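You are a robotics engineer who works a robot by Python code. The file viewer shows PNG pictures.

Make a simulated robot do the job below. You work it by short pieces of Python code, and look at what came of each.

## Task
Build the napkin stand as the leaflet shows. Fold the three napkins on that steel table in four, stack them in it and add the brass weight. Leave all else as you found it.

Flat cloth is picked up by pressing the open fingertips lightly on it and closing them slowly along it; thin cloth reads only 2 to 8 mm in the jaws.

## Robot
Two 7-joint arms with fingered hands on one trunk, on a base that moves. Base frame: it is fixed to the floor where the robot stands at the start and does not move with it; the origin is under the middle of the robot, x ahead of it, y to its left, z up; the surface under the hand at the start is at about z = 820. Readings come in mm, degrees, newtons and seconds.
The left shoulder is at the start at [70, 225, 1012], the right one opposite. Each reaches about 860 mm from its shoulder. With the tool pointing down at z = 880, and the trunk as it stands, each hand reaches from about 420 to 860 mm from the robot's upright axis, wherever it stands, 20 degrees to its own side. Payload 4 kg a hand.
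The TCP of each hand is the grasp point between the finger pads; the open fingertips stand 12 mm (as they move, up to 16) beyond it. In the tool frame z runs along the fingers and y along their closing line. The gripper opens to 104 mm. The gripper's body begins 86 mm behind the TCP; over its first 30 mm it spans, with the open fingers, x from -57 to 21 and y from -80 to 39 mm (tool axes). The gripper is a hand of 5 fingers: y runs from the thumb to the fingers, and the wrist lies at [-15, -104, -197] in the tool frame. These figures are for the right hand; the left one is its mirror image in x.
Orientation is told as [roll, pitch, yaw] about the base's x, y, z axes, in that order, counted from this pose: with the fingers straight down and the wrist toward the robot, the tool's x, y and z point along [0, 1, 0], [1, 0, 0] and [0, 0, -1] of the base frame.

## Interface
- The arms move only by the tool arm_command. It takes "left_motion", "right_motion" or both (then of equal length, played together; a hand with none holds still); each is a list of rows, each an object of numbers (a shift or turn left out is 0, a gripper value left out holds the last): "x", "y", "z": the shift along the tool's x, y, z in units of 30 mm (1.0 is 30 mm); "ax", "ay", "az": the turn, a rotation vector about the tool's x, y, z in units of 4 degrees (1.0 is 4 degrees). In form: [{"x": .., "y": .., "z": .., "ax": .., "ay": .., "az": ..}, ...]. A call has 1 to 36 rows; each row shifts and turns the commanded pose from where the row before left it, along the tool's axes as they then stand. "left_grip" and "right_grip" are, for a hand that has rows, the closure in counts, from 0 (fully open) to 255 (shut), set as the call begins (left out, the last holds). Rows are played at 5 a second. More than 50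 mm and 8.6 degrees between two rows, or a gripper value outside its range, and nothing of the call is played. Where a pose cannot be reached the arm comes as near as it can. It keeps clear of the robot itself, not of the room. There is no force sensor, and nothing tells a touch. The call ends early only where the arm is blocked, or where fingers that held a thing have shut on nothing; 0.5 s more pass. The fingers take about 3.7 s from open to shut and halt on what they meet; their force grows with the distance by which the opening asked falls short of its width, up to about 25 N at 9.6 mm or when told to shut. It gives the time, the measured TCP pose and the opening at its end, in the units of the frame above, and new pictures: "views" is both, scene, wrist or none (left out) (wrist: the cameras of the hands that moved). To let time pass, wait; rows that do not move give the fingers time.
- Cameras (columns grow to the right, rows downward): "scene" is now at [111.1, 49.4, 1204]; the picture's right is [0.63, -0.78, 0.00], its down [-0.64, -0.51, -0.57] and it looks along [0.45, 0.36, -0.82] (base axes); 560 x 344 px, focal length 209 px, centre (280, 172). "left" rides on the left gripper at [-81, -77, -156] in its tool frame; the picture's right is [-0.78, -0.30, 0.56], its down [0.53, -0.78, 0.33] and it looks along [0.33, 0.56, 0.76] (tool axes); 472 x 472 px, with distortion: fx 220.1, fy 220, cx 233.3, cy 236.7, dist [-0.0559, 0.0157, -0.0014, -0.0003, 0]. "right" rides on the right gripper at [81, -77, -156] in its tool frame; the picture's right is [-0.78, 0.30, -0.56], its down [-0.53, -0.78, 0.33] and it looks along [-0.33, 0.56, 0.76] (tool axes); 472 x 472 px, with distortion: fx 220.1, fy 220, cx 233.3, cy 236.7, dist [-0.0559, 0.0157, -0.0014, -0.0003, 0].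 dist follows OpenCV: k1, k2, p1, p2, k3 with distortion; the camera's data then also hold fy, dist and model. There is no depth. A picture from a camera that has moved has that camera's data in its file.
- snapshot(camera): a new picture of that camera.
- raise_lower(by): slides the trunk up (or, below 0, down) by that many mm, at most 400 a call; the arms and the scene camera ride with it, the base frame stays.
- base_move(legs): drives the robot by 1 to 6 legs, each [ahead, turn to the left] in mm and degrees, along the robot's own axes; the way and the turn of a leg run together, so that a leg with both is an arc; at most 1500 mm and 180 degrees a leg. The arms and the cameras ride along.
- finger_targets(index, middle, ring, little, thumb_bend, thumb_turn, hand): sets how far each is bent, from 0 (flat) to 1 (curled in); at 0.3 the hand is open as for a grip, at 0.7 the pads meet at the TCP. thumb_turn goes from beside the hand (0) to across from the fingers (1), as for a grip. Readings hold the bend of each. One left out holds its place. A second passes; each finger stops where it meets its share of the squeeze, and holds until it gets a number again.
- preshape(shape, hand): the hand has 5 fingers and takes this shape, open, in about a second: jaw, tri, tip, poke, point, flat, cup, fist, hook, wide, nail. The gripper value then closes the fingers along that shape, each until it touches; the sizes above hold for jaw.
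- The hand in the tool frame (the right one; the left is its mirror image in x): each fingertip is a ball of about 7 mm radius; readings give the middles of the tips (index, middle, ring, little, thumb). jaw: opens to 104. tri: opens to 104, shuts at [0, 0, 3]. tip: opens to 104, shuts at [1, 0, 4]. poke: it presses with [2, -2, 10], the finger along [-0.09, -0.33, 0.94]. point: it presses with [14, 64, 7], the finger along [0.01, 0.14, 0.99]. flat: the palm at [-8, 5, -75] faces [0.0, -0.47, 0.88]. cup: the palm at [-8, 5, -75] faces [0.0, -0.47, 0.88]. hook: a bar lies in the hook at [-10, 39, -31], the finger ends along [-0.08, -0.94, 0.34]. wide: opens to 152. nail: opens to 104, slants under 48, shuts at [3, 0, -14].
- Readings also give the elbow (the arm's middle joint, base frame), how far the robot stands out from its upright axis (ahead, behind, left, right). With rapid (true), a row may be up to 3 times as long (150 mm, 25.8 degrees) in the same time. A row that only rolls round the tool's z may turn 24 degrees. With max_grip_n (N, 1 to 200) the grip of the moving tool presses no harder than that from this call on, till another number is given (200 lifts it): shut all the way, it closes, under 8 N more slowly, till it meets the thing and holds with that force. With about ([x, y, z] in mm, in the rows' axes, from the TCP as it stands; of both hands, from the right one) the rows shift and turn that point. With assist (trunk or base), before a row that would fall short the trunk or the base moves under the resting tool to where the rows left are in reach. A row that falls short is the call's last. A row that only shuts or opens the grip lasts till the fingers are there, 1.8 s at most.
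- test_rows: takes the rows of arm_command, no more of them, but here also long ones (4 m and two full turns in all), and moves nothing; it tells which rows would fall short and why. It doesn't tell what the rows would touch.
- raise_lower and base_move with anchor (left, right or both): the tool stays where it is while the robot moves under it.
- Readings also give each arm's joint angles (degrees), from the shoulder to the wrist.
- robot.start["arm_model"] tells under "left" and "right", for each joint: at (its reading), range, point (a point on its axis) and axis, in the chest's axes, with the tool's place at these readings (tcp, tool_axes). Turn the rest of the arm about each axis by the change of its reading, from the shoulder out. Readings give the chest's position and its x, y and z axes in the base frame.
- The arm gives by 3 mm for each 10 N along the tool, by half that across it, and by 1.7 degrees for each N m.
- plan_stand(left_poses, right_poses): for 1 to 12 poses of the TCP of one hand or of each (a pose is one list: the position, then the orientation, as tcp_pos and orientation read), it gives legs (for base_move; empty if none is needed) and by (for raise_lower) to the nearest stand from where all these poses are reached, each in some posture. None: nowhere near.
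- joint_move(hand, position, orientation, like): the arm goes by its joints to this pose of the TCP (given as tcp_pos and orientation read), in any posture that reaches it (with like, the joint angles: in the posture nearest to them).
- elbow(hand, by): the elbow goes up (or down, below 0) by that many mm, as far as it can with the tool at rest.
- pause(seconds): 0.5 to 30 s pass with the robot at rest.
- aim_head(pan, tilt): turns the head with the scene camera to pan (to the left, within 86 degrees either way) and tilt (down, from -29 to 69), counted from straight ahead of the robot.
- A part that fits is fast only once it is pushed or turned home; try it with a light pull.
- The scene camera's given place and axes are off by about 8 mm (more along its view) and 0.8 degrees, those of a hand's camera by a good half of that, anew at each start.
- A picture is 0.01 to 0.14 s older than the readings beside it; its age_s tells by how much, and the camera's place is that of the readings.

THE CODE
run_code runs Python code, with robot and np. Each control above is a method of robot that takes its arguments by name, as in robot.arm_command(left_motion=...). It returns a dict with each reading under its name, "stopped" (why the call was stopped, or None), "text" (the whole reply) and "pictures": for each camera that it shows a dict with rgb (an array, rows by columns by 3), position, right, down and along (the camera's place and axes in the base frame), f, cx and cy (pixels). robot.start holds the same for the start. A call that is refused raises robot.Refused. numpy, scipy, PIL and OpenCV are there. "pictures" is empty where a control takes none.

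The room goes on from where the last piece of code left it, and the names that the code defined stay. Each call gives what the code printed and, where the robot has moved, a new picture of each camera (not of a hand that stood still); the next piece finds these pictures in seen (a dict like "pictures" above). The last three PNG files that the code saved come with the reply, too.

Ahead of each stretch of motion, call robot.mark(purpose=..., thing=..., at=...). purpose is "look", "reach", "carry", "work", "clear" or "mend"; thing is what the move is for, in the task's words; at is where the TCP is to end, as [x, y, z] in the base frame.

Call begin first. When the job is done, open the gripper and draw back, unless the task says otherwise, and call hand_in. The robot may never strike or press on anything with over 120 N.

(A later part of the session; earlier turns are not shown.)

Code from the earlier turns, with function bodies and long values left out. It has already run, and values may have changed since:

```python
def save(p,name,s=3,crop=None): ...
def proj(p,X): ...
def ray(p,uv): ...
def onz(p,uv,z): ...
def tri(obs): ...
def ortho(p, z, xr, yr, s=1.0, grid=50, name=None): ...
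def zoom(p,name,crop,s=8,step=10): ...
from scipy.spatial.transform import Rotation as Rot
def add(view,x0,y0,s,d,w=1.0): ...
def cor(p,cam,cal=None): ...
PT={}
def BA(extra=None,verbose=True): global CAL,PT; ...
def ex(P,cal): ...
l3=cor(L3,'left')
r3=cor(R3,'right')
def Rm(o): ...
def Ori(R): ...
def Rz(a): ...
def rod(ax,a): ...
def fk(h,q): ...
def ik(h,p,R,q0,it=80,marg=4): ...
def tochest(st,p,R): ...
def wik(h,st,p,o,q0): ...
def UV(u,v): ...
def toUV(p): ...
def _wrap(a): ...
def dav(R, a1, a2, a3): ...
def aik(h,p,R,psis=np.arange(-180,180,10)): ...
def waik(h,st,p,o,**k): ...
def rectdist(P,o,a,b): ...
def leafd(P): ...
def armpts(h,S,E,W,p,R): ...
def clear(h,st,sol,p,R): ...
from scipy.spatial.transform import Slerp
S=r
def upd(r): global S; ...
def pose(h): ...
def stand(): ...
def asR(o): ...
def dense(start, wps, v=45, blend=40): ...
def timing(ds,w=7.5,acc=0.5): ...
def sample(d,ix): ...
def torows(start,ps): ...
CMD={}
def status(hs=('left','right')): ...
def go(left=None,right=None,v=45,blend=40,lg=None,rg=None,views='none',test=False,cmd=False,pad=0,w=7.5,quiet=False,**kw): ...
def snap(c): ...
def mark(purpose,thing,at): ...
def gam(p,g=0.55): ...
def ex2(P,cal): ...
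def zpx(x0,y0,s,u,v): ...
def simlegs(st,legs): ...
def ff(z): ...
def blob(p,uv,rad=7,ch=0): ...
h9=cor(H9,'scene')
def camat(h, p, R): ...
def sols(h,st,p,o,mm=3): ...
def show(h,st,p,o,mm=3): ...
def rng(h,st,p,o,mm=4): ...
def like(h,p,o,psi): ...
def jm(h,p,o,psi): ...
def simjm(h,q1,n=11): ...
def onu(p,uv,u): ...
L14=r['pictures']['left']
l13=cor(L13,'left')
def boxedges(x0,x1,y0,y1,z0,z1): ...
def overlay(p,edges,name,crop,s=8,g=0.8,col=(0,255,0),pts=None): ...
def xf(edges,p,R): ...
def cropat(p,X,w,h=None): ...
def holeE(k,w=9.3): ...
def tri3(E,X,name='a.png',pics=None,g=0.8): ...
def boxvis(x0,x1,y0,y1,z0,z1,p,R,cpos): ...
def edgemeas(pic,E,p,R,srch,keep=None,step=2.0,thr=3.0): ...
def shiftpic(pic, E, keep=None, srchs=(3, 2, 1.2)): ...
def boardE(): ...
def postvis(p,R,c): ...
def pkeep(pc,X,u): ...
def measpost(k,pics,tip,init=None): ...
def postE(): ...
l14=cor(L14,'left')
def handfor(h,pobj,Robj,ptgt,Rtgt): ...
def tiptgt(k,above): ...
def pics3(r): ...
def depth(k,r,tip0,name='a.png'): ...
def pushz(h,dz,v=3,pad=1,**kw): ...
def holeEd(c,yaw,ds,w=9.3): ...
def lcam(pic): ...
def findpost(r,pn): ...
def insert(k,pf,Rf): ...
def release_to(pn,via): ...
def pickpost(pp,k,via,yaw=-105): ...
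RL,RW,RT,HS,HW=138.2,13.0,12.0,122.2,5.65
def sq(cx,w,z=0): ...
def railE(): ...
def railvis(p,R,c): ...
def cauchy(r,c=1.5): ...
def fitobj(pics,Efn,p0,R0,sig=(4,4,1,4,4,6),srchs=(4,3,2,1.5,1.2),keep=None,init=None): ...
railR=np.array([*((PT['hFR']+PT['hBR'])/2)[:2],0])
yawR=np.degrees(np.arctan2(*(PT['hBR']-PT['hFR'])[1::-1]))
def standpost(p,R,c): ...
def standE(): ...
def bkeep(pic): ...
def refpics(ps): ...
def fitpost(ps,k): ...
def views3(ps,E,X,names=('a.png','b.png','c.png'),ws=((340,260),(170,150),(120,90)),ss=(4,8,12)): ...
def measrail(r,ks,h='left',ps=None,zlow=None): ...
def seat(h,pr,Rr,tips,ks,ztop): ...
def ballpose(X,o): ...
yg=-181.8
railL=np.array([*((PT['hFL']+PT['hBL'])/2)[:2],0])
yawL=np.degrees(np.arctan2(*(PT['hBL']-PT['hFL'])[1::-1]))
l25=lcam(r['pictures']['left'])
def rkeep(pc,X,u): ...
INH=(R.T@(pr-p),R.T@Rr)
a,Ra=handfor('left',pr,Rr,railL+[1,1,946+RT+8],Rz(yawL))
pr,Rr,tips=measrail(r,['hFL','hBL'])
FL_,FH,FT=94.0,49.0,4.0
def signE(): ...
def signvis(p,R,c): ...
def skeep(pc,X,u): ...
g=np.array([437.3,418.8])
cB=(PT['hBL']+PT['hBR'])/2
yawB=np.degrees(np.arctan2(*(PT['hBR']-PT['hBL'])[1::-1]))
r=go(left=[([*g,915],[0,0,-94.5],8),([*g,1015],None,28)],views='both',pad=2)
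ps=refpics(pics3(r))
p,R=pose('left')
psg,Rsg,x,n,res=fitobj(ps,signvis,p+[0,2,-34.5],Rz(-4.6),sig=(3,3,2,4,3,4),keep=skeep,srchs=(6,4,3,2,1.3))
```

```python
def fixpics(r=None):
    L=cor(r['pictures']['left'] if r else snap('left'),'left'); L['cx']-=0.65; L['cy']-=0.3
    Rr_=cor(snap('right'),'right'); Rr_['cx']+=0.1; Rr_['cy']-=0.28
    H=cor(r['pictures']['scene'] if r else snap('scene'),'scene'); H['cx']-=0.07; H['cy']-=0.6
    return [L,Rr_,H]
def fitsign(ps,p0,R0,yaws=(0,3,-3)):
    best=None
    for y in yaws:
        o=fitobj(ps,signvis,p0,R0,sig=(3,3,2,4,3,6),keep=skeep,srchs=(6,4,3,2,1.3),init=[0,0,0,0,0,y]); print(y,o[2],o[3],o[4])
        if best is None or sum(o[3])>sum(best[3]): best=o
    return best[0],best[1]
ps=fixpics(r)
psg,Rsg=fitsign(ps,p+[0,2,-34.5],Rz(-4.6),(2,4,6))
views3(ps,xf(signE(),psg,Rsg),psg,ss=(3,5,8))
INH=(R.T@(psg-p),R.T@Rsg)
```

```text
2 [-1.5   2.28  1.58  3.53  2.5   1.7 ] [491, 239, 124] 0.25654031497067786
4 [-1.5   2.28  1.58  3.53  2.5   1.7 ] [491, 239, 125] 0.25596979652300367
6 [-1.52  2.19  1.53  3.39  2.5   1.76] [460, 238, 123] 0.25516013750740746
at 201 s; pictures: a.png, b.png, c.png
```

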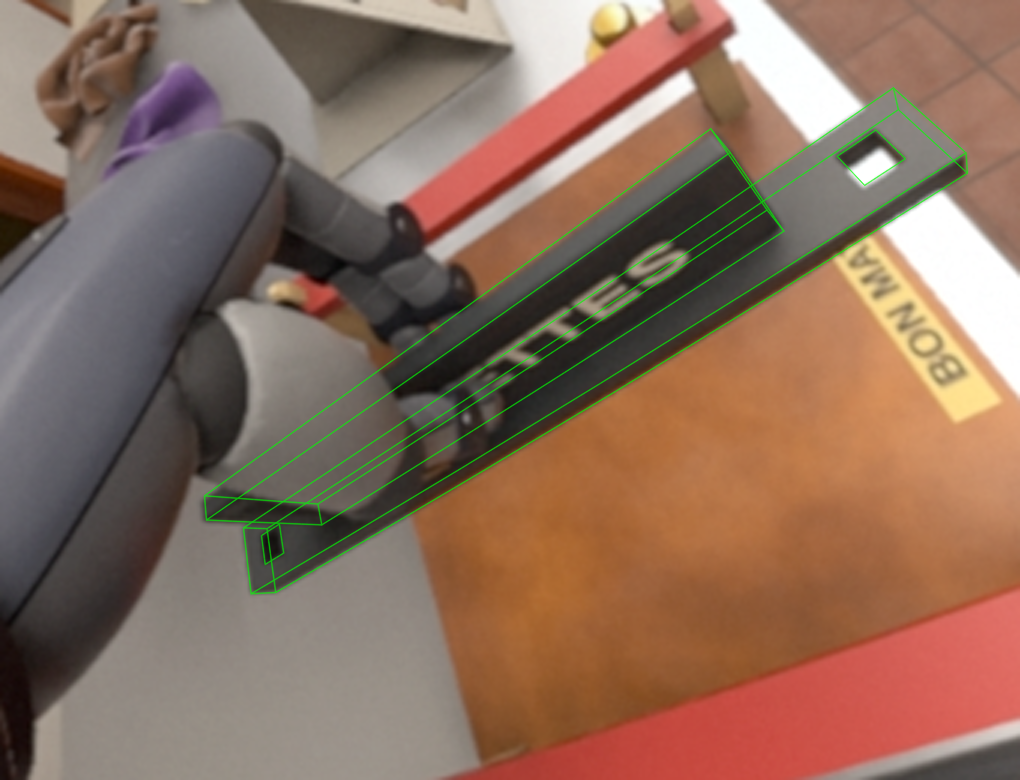

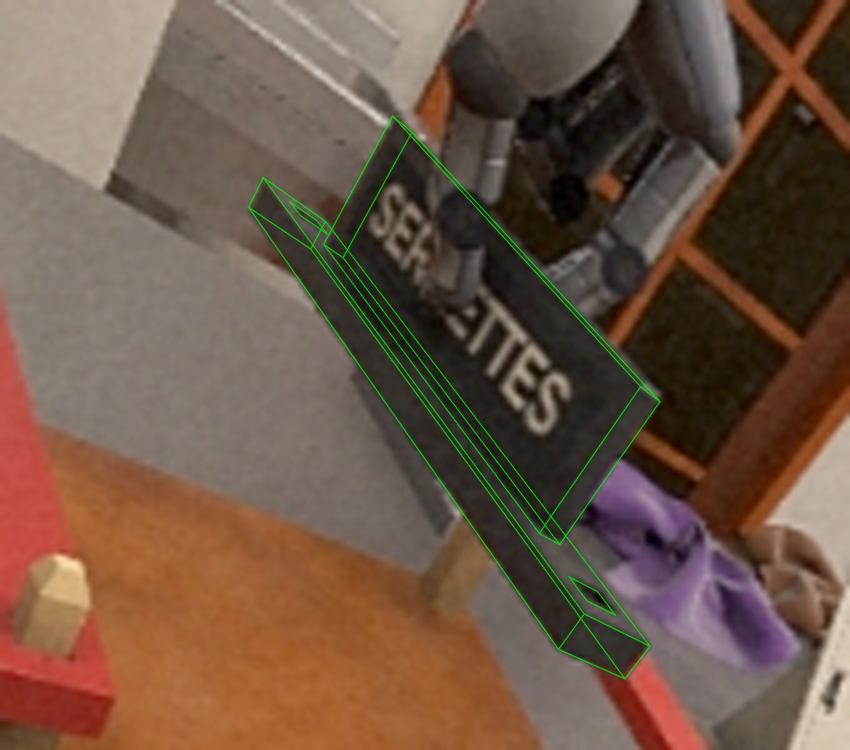

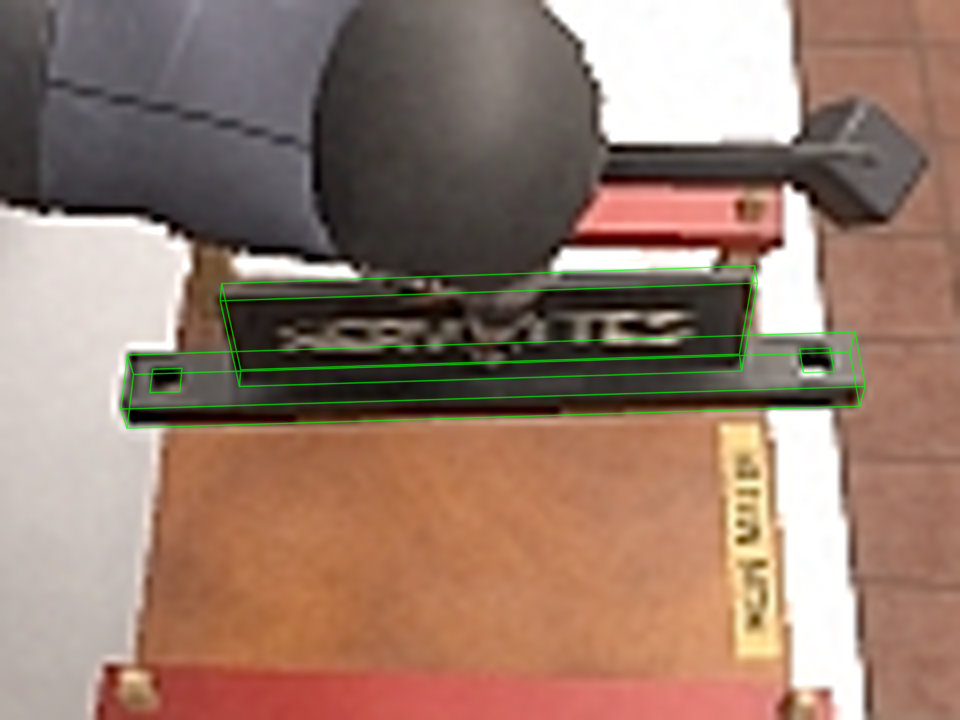

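```python
a,Ra=handfor('left',psg,Rsg,np.array([*cB[:2],946+RT+8]),Rz(yawB)); print(a,Ori(Ra),rng('left',stand(),a,Ra))
r=go(left=[([520,400,1020],[0,0,-150]),(a+[0,0,18],Ra,25),(a,Ra,10)],views='both',pad=3,blend=30,w=5); print(S['left_fingertips'])
def meassign(r):
    ps=fixpics(r); p,R=pose('left')
    ps[0],d=shiftpic(ps[0],boardE()+xf(railE()[4:8],railL+[0,0,924.4],Rz(yawL))+xf(railE()[4:8],railR+[0.5,-0.5,924.3],Rz(yawR)),keep=lambda X,u:(bkeep(ps[0])(X,u) if X[2]<900 else rkeep(ps[0],X,u))); print('shift',d)
    pr,Rr=fitsign(ps,p+R@INH[0],R@INH[1]); E=xf(signE(),pr,Rr); tips=[]
    for k in ['hBL','hBR']:
        t,Rp=fitpost(ps,k); tips.append(t); E+=xf(standE(),t,Rp)
        hh=min([pr+Rr@np.array([s*HS,0,-RT]) for s in (-1,1)],key=lambda a:np.linalg.norm(a-t)); print('   hole-tip',(hh-t).round(1),' hole-nominal',(hh-[*PT[k][:2],946]).round(1))
    views3(ps,E,pr-[0,0,10],ws=((340,260),(200,180),(120,120))); return pr,Rr,tips
pr,Rr,tips=meassign(r)
```

```text
[559.11 403.68 999.16] [  2.72  -3.08 173.36] d=430 psi [20, 120, 11]
left [559.1, 403.3, 999.0] [3.0, -3.2, 173.3] w 3.5 q [  86.   52. -105.  103.  115.  -42.  -56.] E [919.0, 551.0, 1283.0]
stand [ 490.1  899.9  -97.7 1301.1] t 205.7 stopped None
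  err left [-0.  -0.4 -0.2] [-0.3  0.2 -0. ]
[[-8.3, 6.9, 3.7], [9.0, 5.8, 3.6], [25.9, -3.8, -65.0], [37.1, -4.6, -70.4], [0.0, -13.3, 2.4]]
shift [2.11 0.89]
0 [-1.14 -0.55  1.69 -1.39 -1.29  0.25] [516, 235, 115] 0.24393516284081262
3 [-0.99 -0.55  1.73 -1.43 -1.37  0.34] [476, 232, 118] 0.2184067608479606
-3 [ 1.92 -1.57  0.46 -1.11  3.32 -1.61] [283, 226, 87] 0.2671079652183713
hBL tip off [ 0.8 -0.5 -0.4] [ 0.36  0.14 -0.4   0.31  0.23  1.95] [22, 37, 11]
   hole-tip [-2.2 -0.8  6.6]  hole-nominal [-1.4 -1.3  6.2]
hBR tip off [-0.1  0.7  0. ] [-0.17  0.19  0.02 -0.25  0.02  0.01] [35, 35, 1]
   hole-tip [-0.5 -2.2 12.8]  hole-nominal [-0.6 -1.5 12.8]
at 206 s; pictures: scene, left, a.png, b.png, c.png
```

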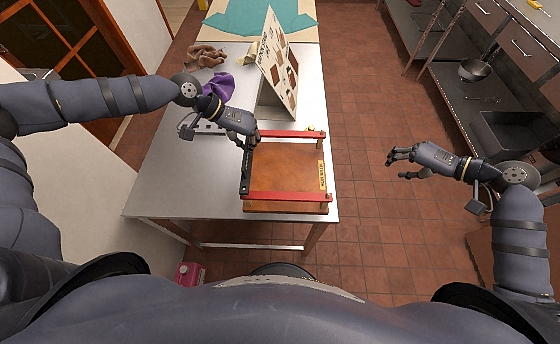

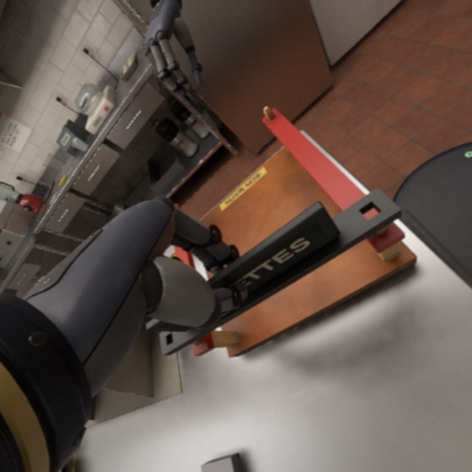

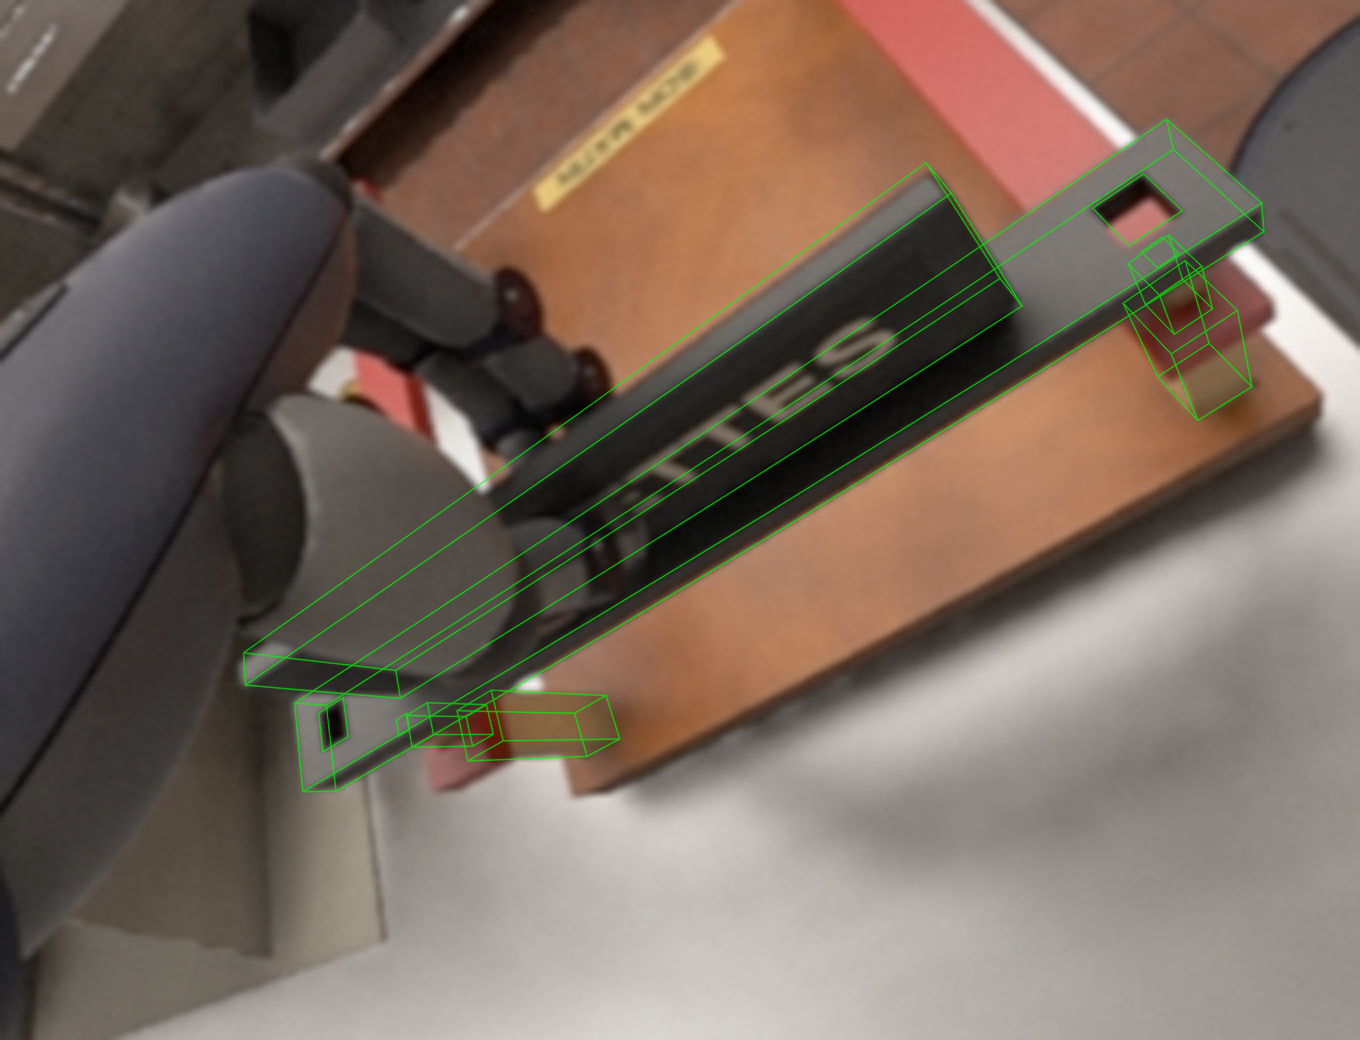

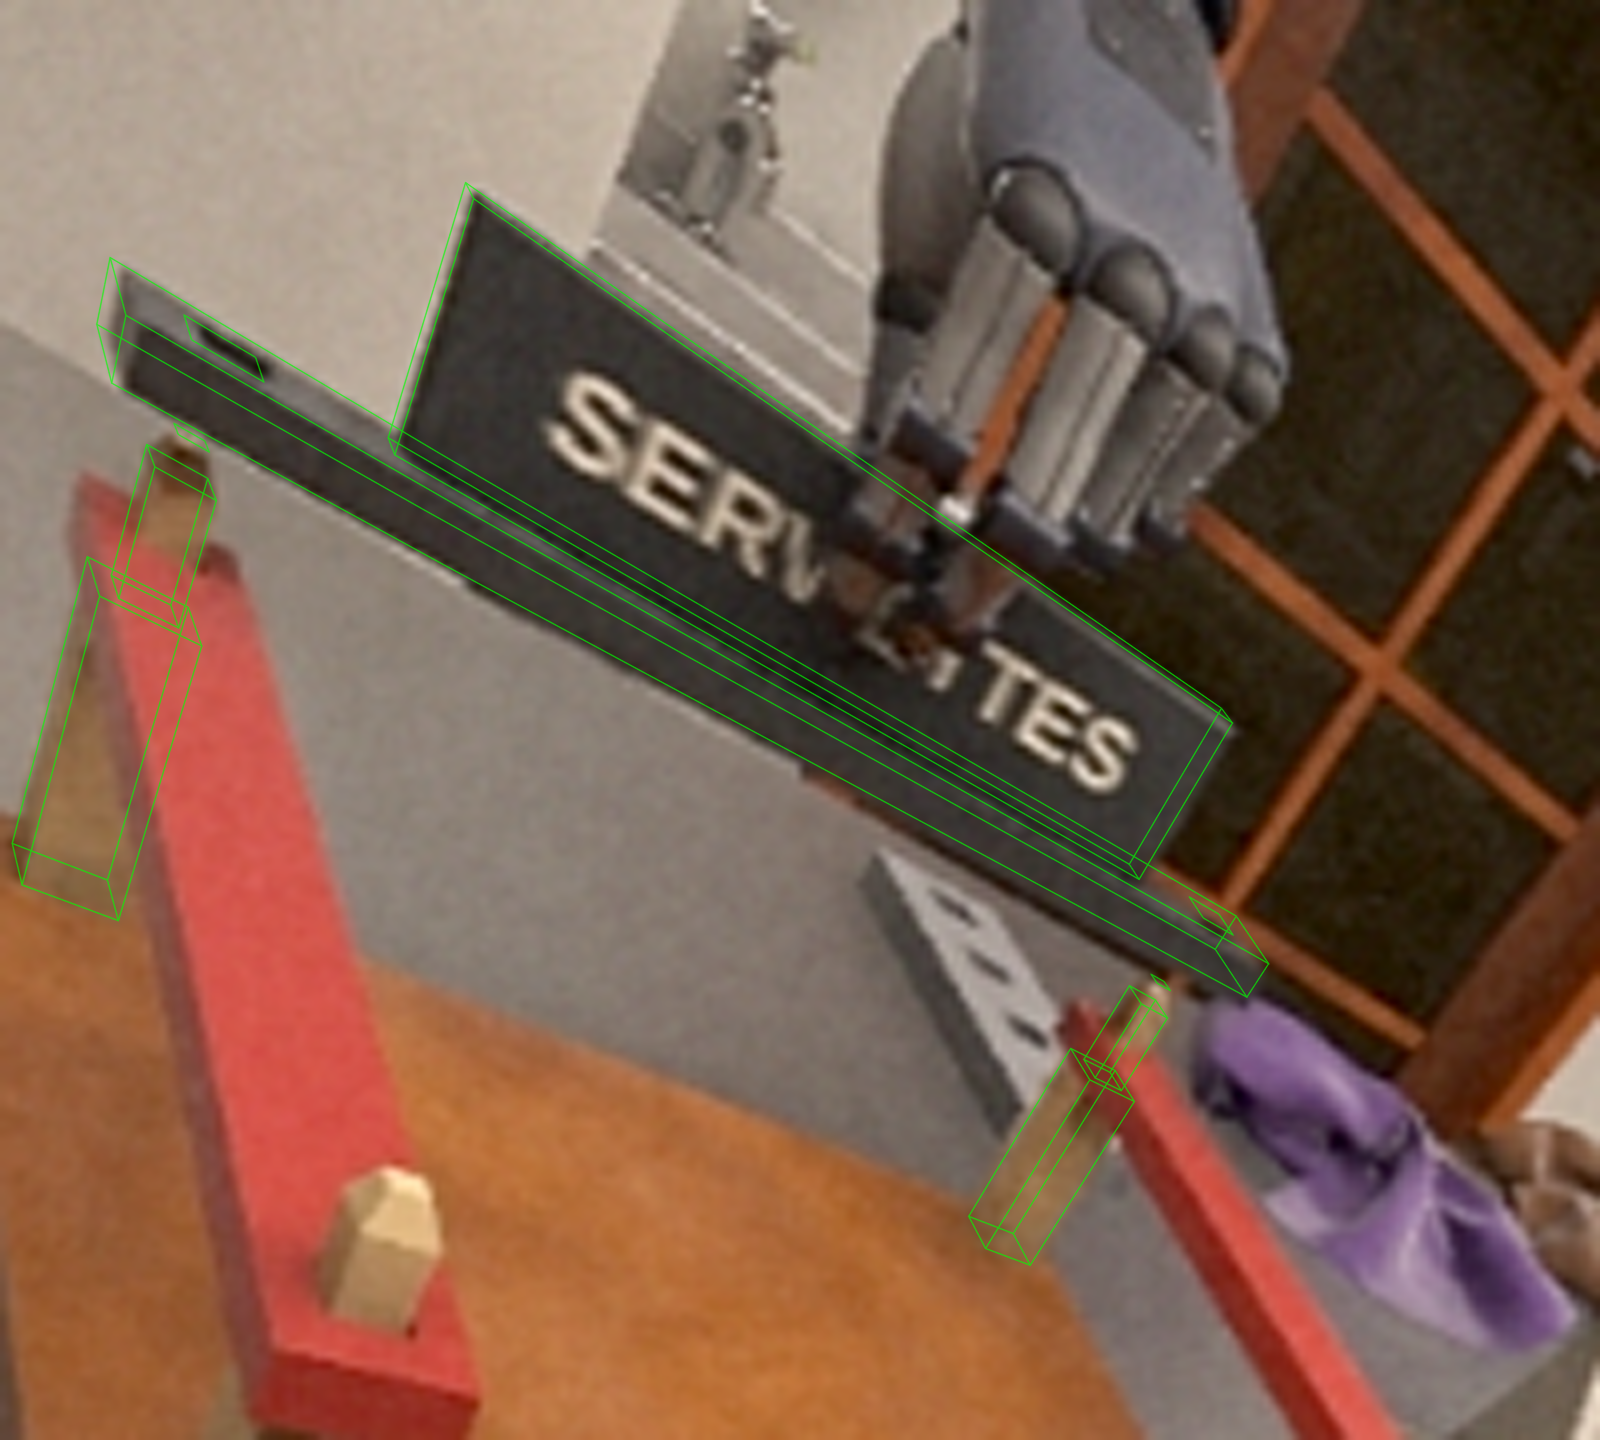

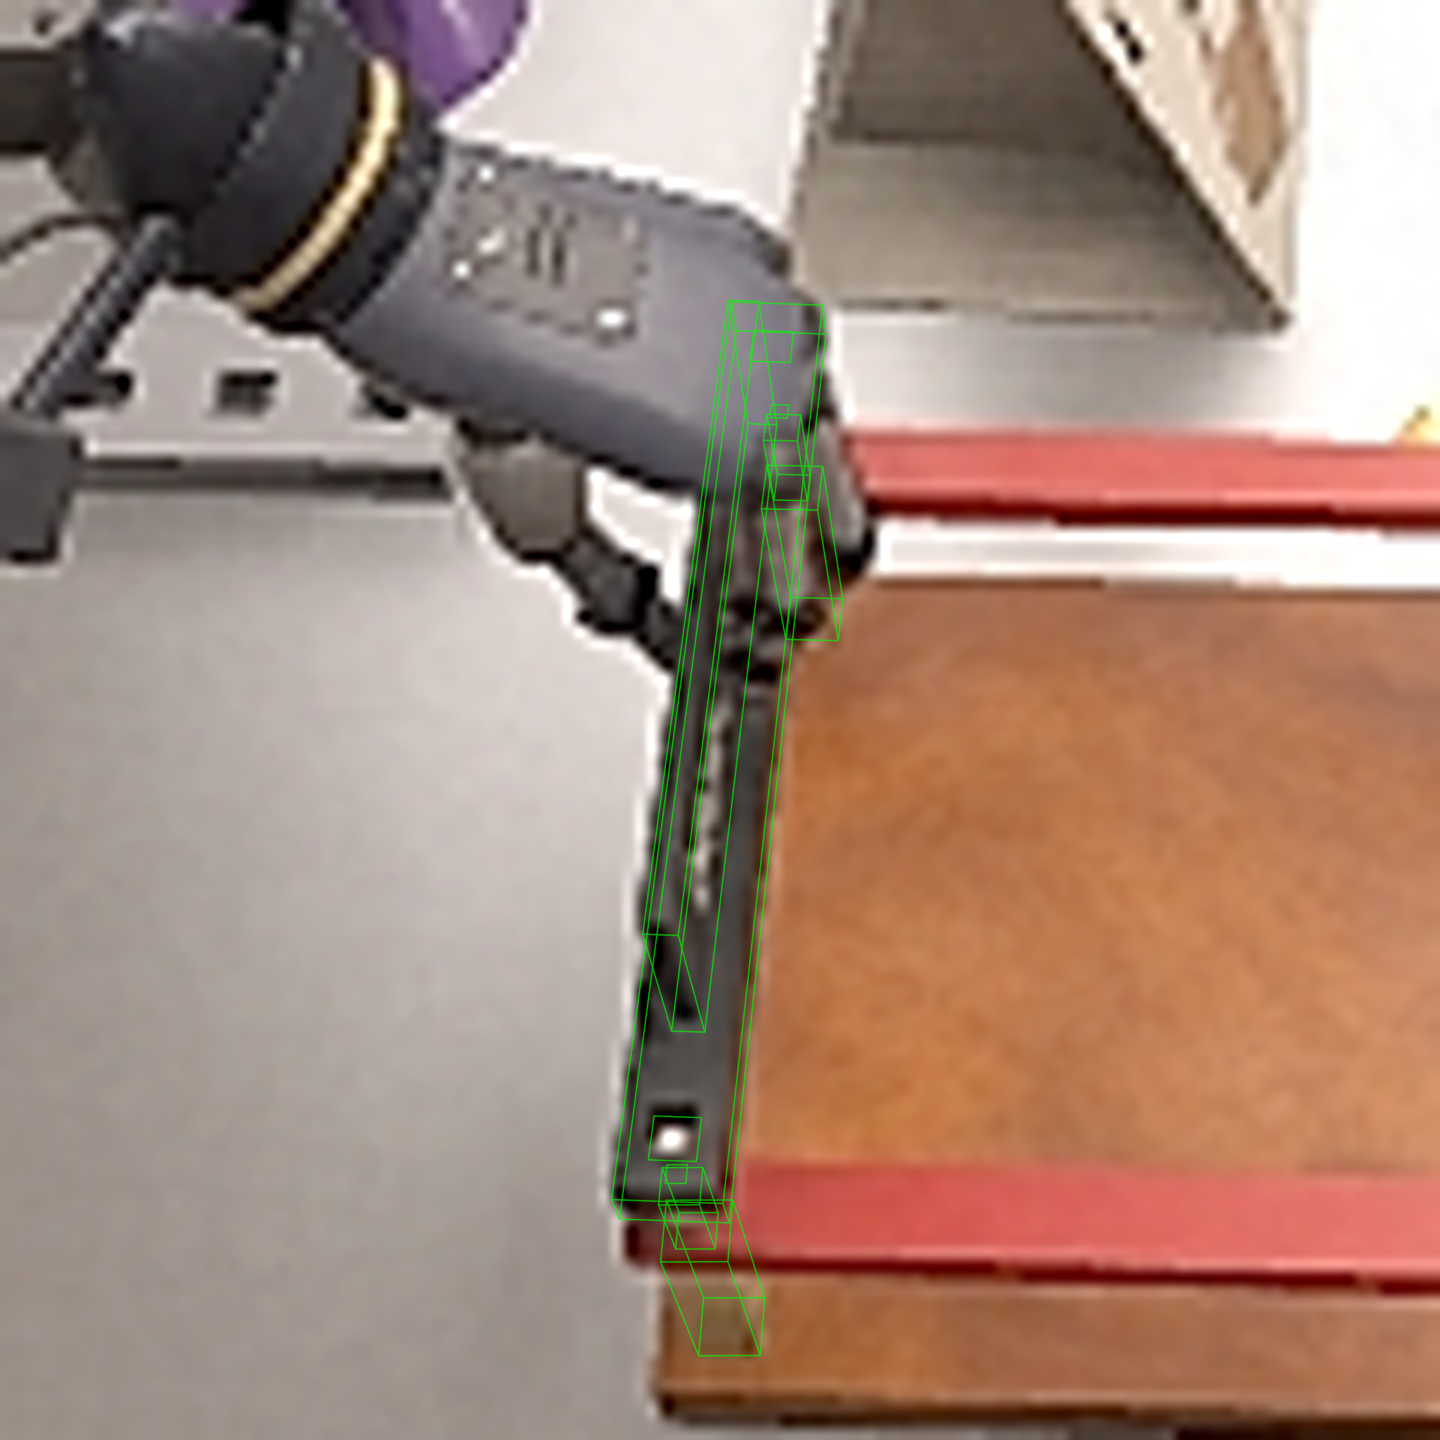

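```python
ps=fixpics(r)
o=fitobj(ps[1:],signvis,pr,Rr,sig=(2,2,2,1,1,0.7),keep=skeep,srchs=(3,2,1.5)); print(o[2:],o[0])
for k,t in zip(['hBL','hBR'],tips):
    hh=min([o[0]+o[1]@np.array([s*HS,0,-RT]) for s in (-1,1)],key=lambda a:np.linalg.norm(a-t)); print(k,(hh-t).round(1))
overlay(ps[1],xf(signE(),o[0],o[1]),'a.png',cropat(ps[1],pr-[0,0,10],200,150),8)
```

```text
(array([-0.59, -1.62, -0.57,  0.22,  1.2 , -0.62]), [324, 135], np.float64(0.2575799632246486)) [559.55 400.93 966.96]
hBL [-1.8 -2.5  6.3]
hBR [-2.6 -3.7 12. ]
at 206 s; pictures: a.png
```

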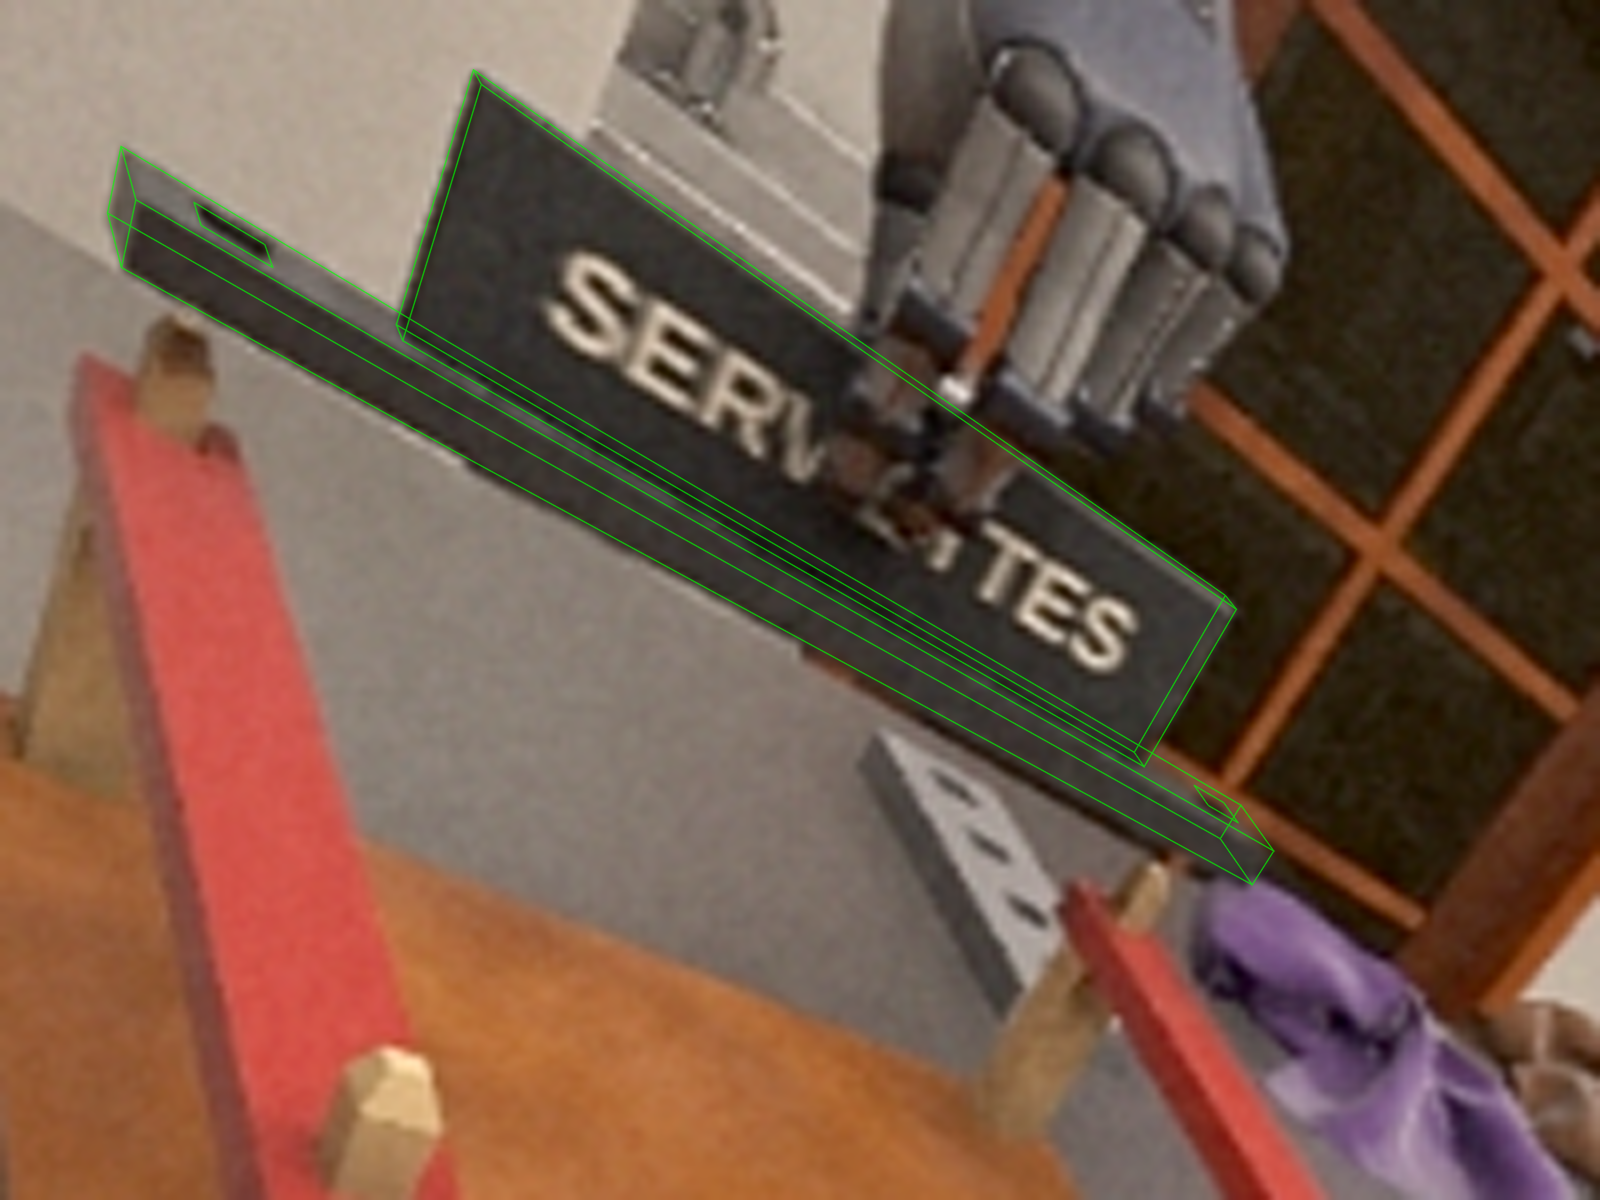

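```python
pm=0.65*o[0]+0.35*pr; Rmid=Slerp([0,1],Rot.from_matrix([Rr,o[1]]))(0.6).as_matrix()
p,R=pose('left'); INH=(R.T@(pm-p),R.T@Rmid)
mark('work','black sign bar',[*cB[:2],967])
r=seat('left',pm,Rmid,tips,['hBL','hBR'],934)
pr,Rr,tips=meassign(r)
```

```text
left [560.6, 404.6, 969.3] [1.9, -3.9, 173.4] w 4.6 q [  82.   51. -104.  100.  116.  -41.  -59.] E [916.0, 550.0, 1265.0]
stand [ 490.1  901.   -97.7 1301.2] t 208.0 stopped None
  err left [-0.5 -0.   3.4] [-0.3  0.2 -0. ]
[[-8.3, 6.9, 3.7], [9.0, 5.8, 3.6], [25.9, -3.8, -65.0], [37.1, -4.6, -70.4], [0.3, -12.5, 2.2]]
shift [1.75 0.95]
0 [ 0.61  1.33  0.73  0.03 -1.92  0.48] [500, 214, 115] 0.21840214935092975
3 [ 0.62  1.32  0.75  0.02 -1.91  0.48] [501, 211, 115] 0.21747501113045603
-3 [ 0.53  1.31  0.43 -0.57 -3.36 -1.93] [299, 247, 94] 0.3029340960902883
hBL tip off [ 2.7 -0.1 -0.5] [ 0.14  0.03 -0.44  0.1   1.26  1.71] [30, 30, 15]
   hole-tip [ -2.9   1.4 -19.8]  hole-nominal [ -0.2   1.3 -20.2]
hBR tip off [-0.4  0.6 -0.1] [-0.26  0.13 -0.13 -0.23 -0.06  0.27] [34, 29, 0]
   hole-tip [  1.6   0.3 -19.3]  hole-nominal [  1.3   0.9 -19.5]
at 208 s; pictures: scene, left, a.png, b.png, c.png
```

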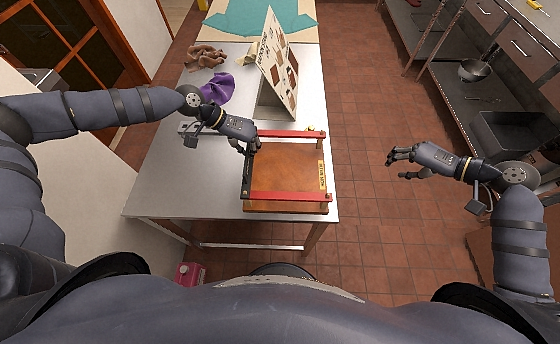

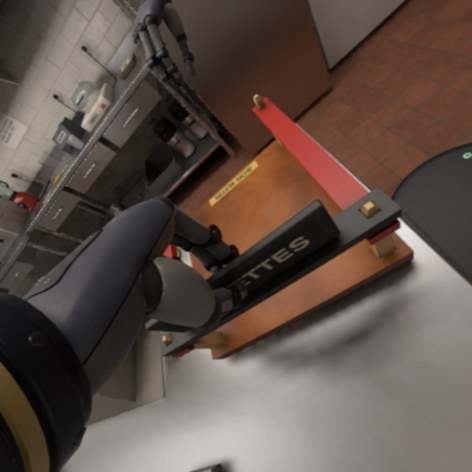

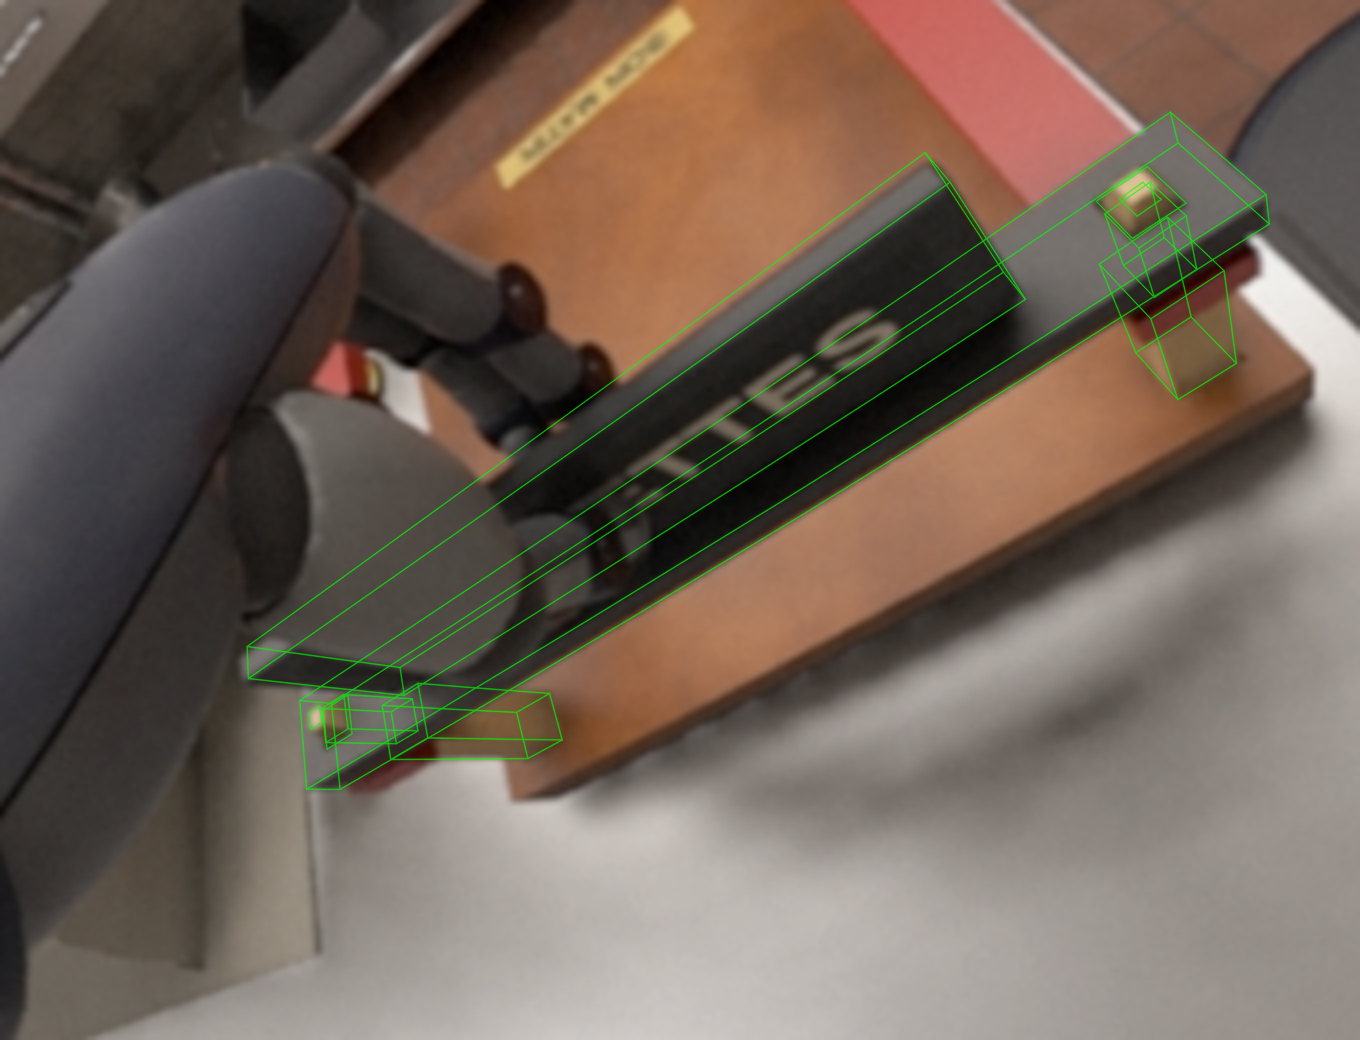

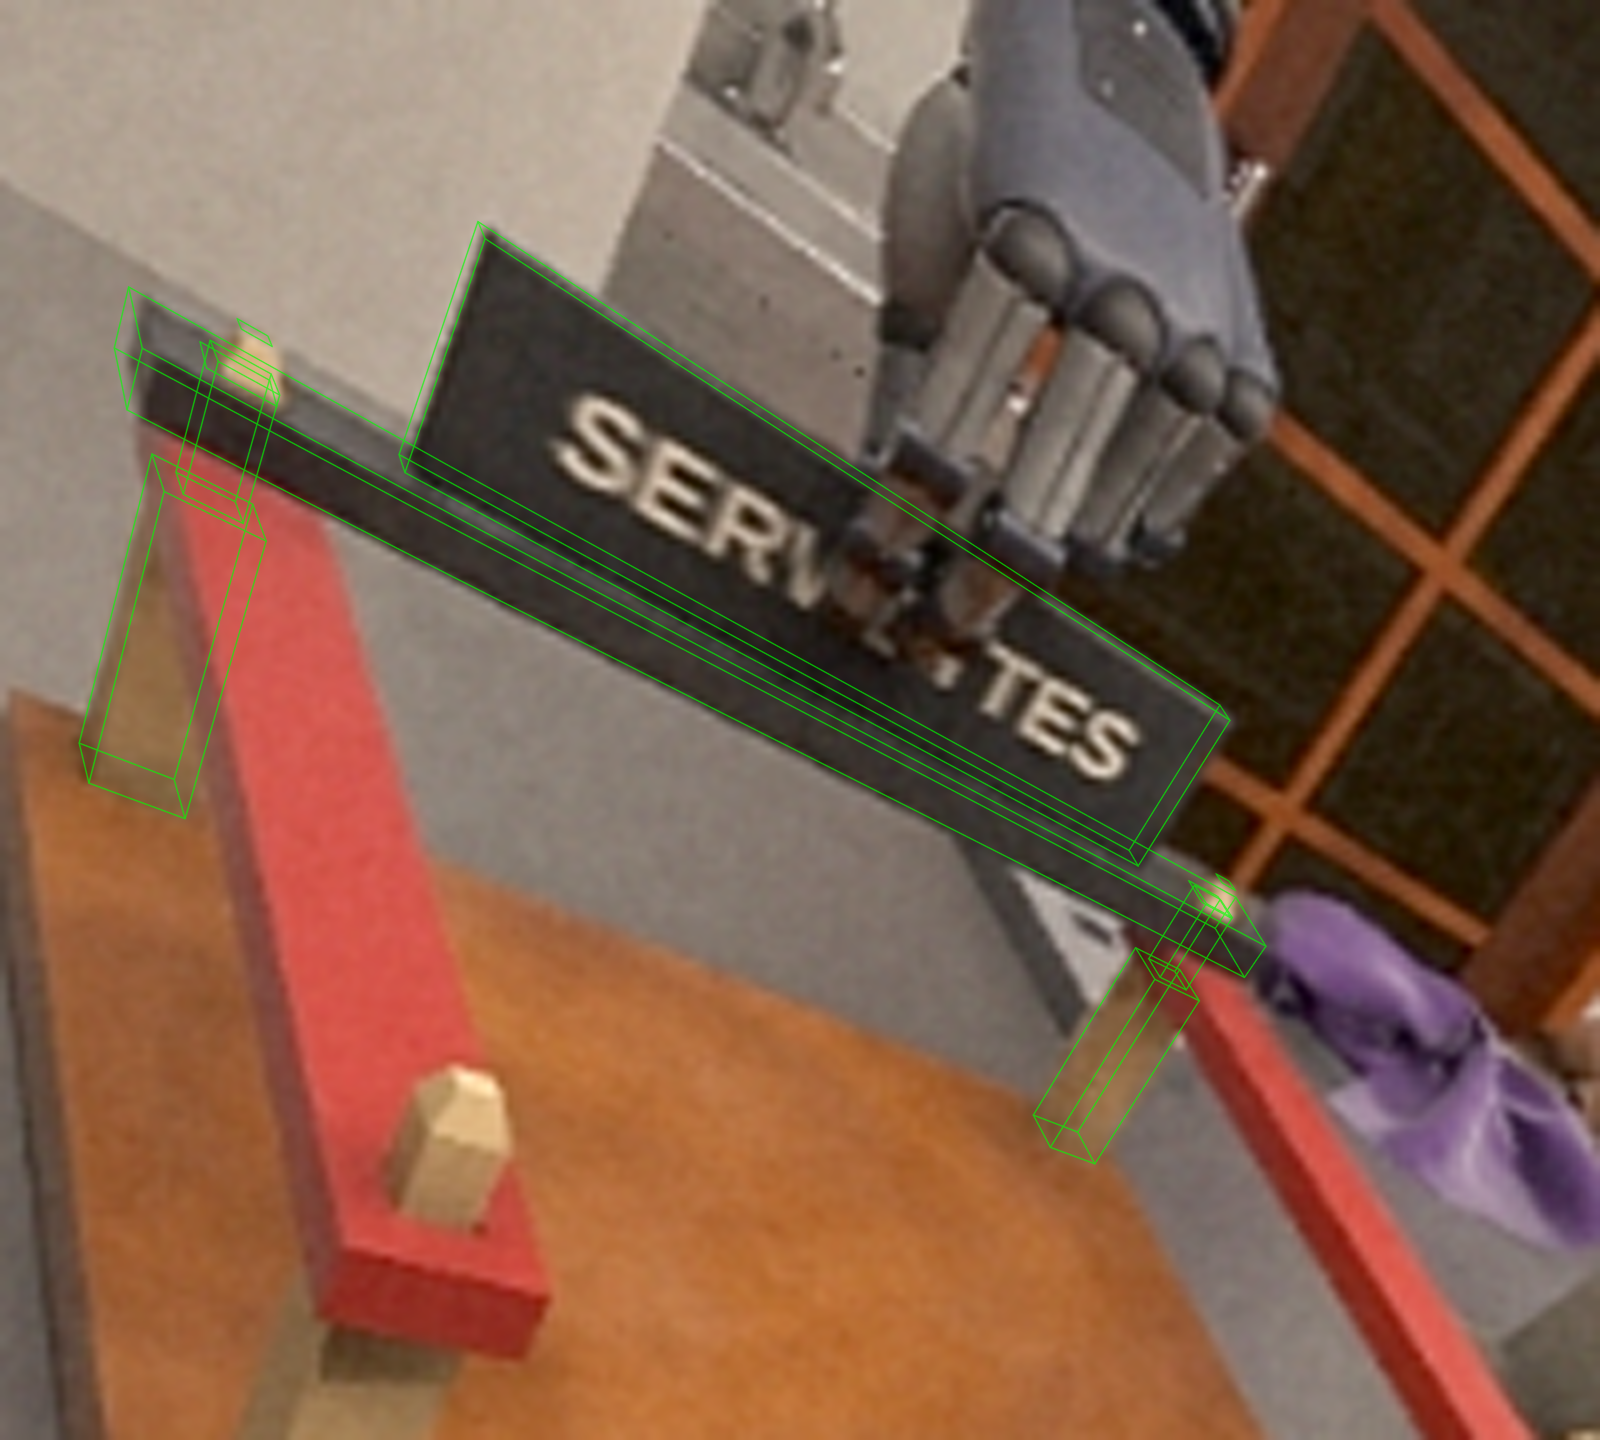

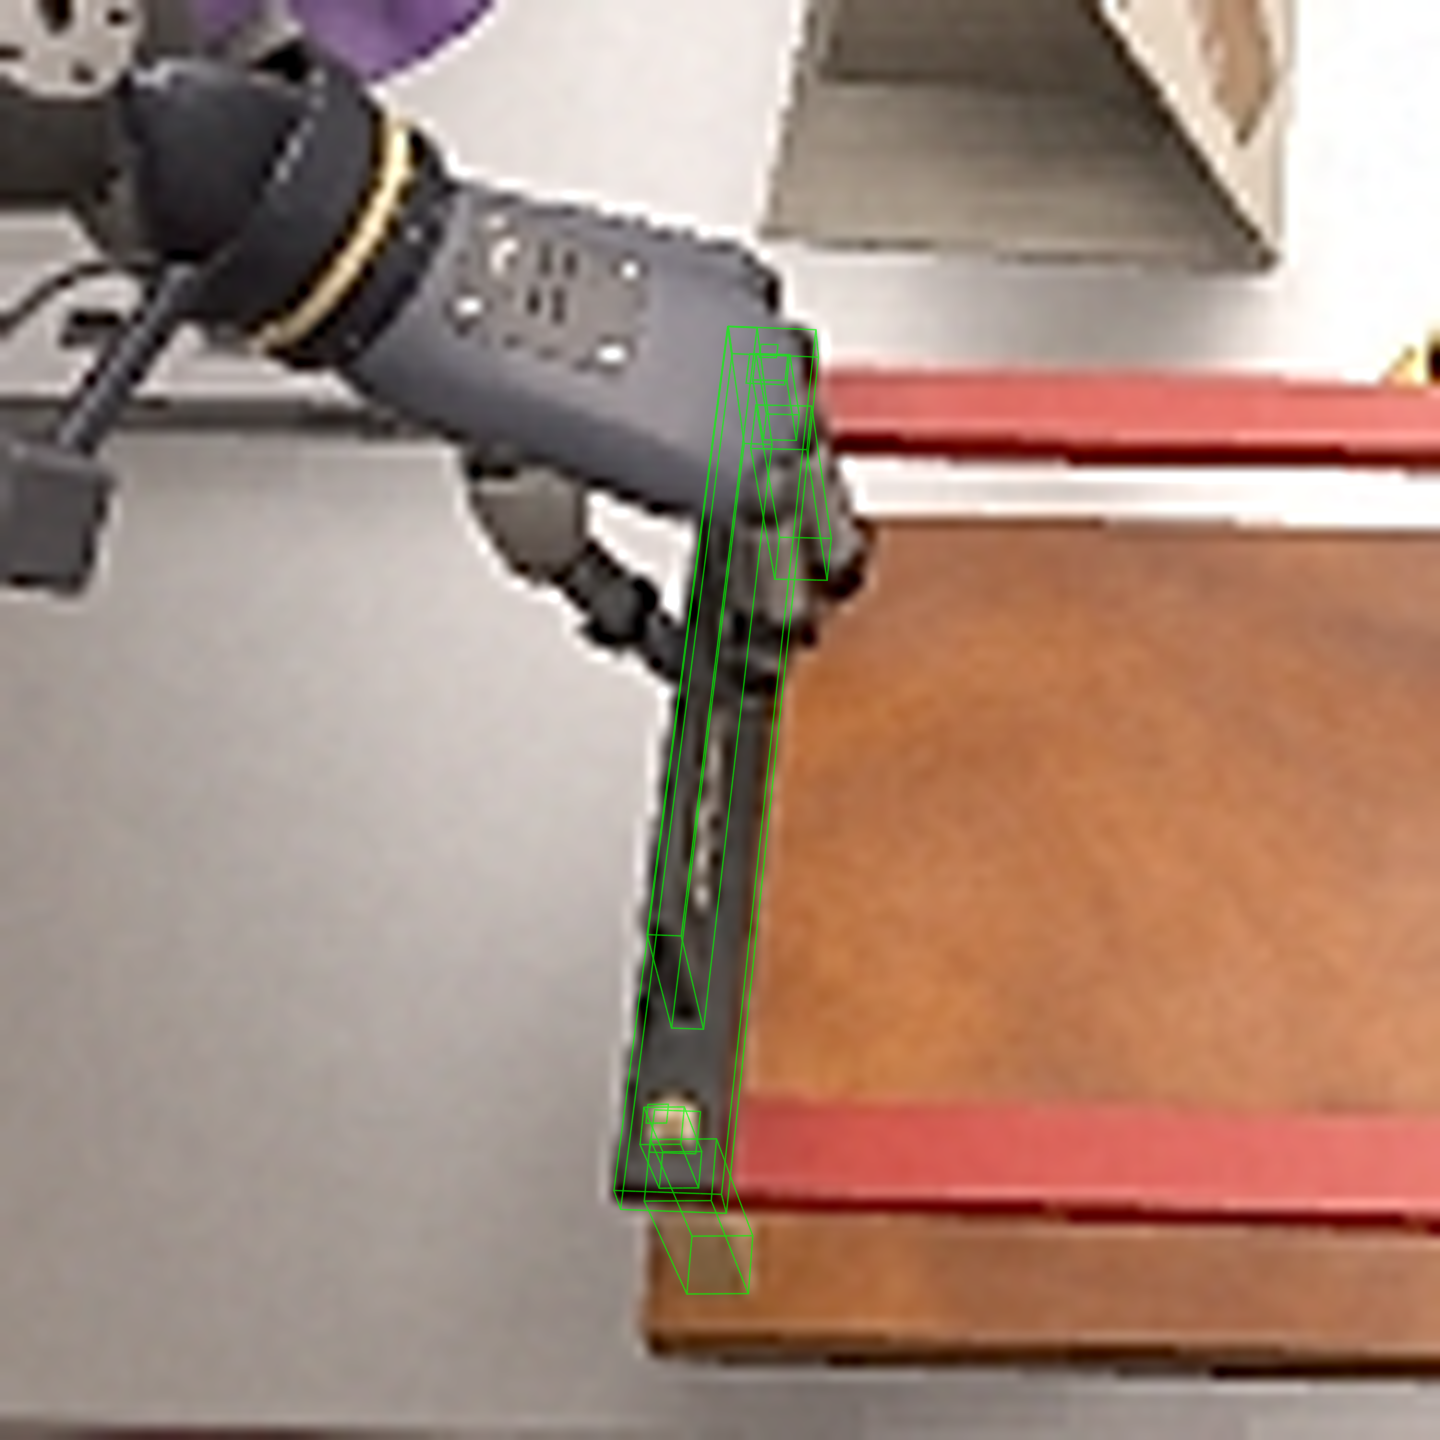

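```python
p,R=CMD['left']; mark('clear','black sign bar',[p[0]+60,p[1]-30,1040])
upd(robot.arm_command(left_motion=[{'z':-0.1},{'x':0}],left_grip=170))
p,R=pose('left')
r=go(left=[([p[0],p[1],1025],R,20),([690,290,1040],[0,0,-120])],lg=130,blend=25,views='both',pad=1)
L30=r['pictures']['left']; l30=lcam(L30)
zoom(L30,'a.png',(110,60,330,260),7)
print('A',tri([(l14,(302,190)),(l13,(235,204.8)),(r3,(153.5,254.7)),(l3,(408,152.7))]))
print('legs',toUV(onz(h9,[(625/3,757/3),(903/3,775/3)],0)))
zoom(L14,'b.png',(140,0,330,240),6)
```

```text
left [689.9, 289.4, 1040.8] [0.1, 0.1, -119.8] w 50.0 q [ 104.   61. -118.  102.   77.  -38.   27.] E [957.0, 590.0, 1329.0]
stand [ 490.3  899.9  -97.7 1296.3] t 212.2 stopped None
  err left [-0.1 -0.6  0.8] [ 0.  -0.1  0.2]
A (array([726.85,  29.91, 826.54]), [array([ 2.38, -0.07]), array([0.67, 0.54]), array([0.63, 0.03]), array([ 0.09, -1.17])])
legs [[725.23  35.04]
 [ 50.16  15.64]]
at 212 s; pictures: scene, left, a.png, b.png
```

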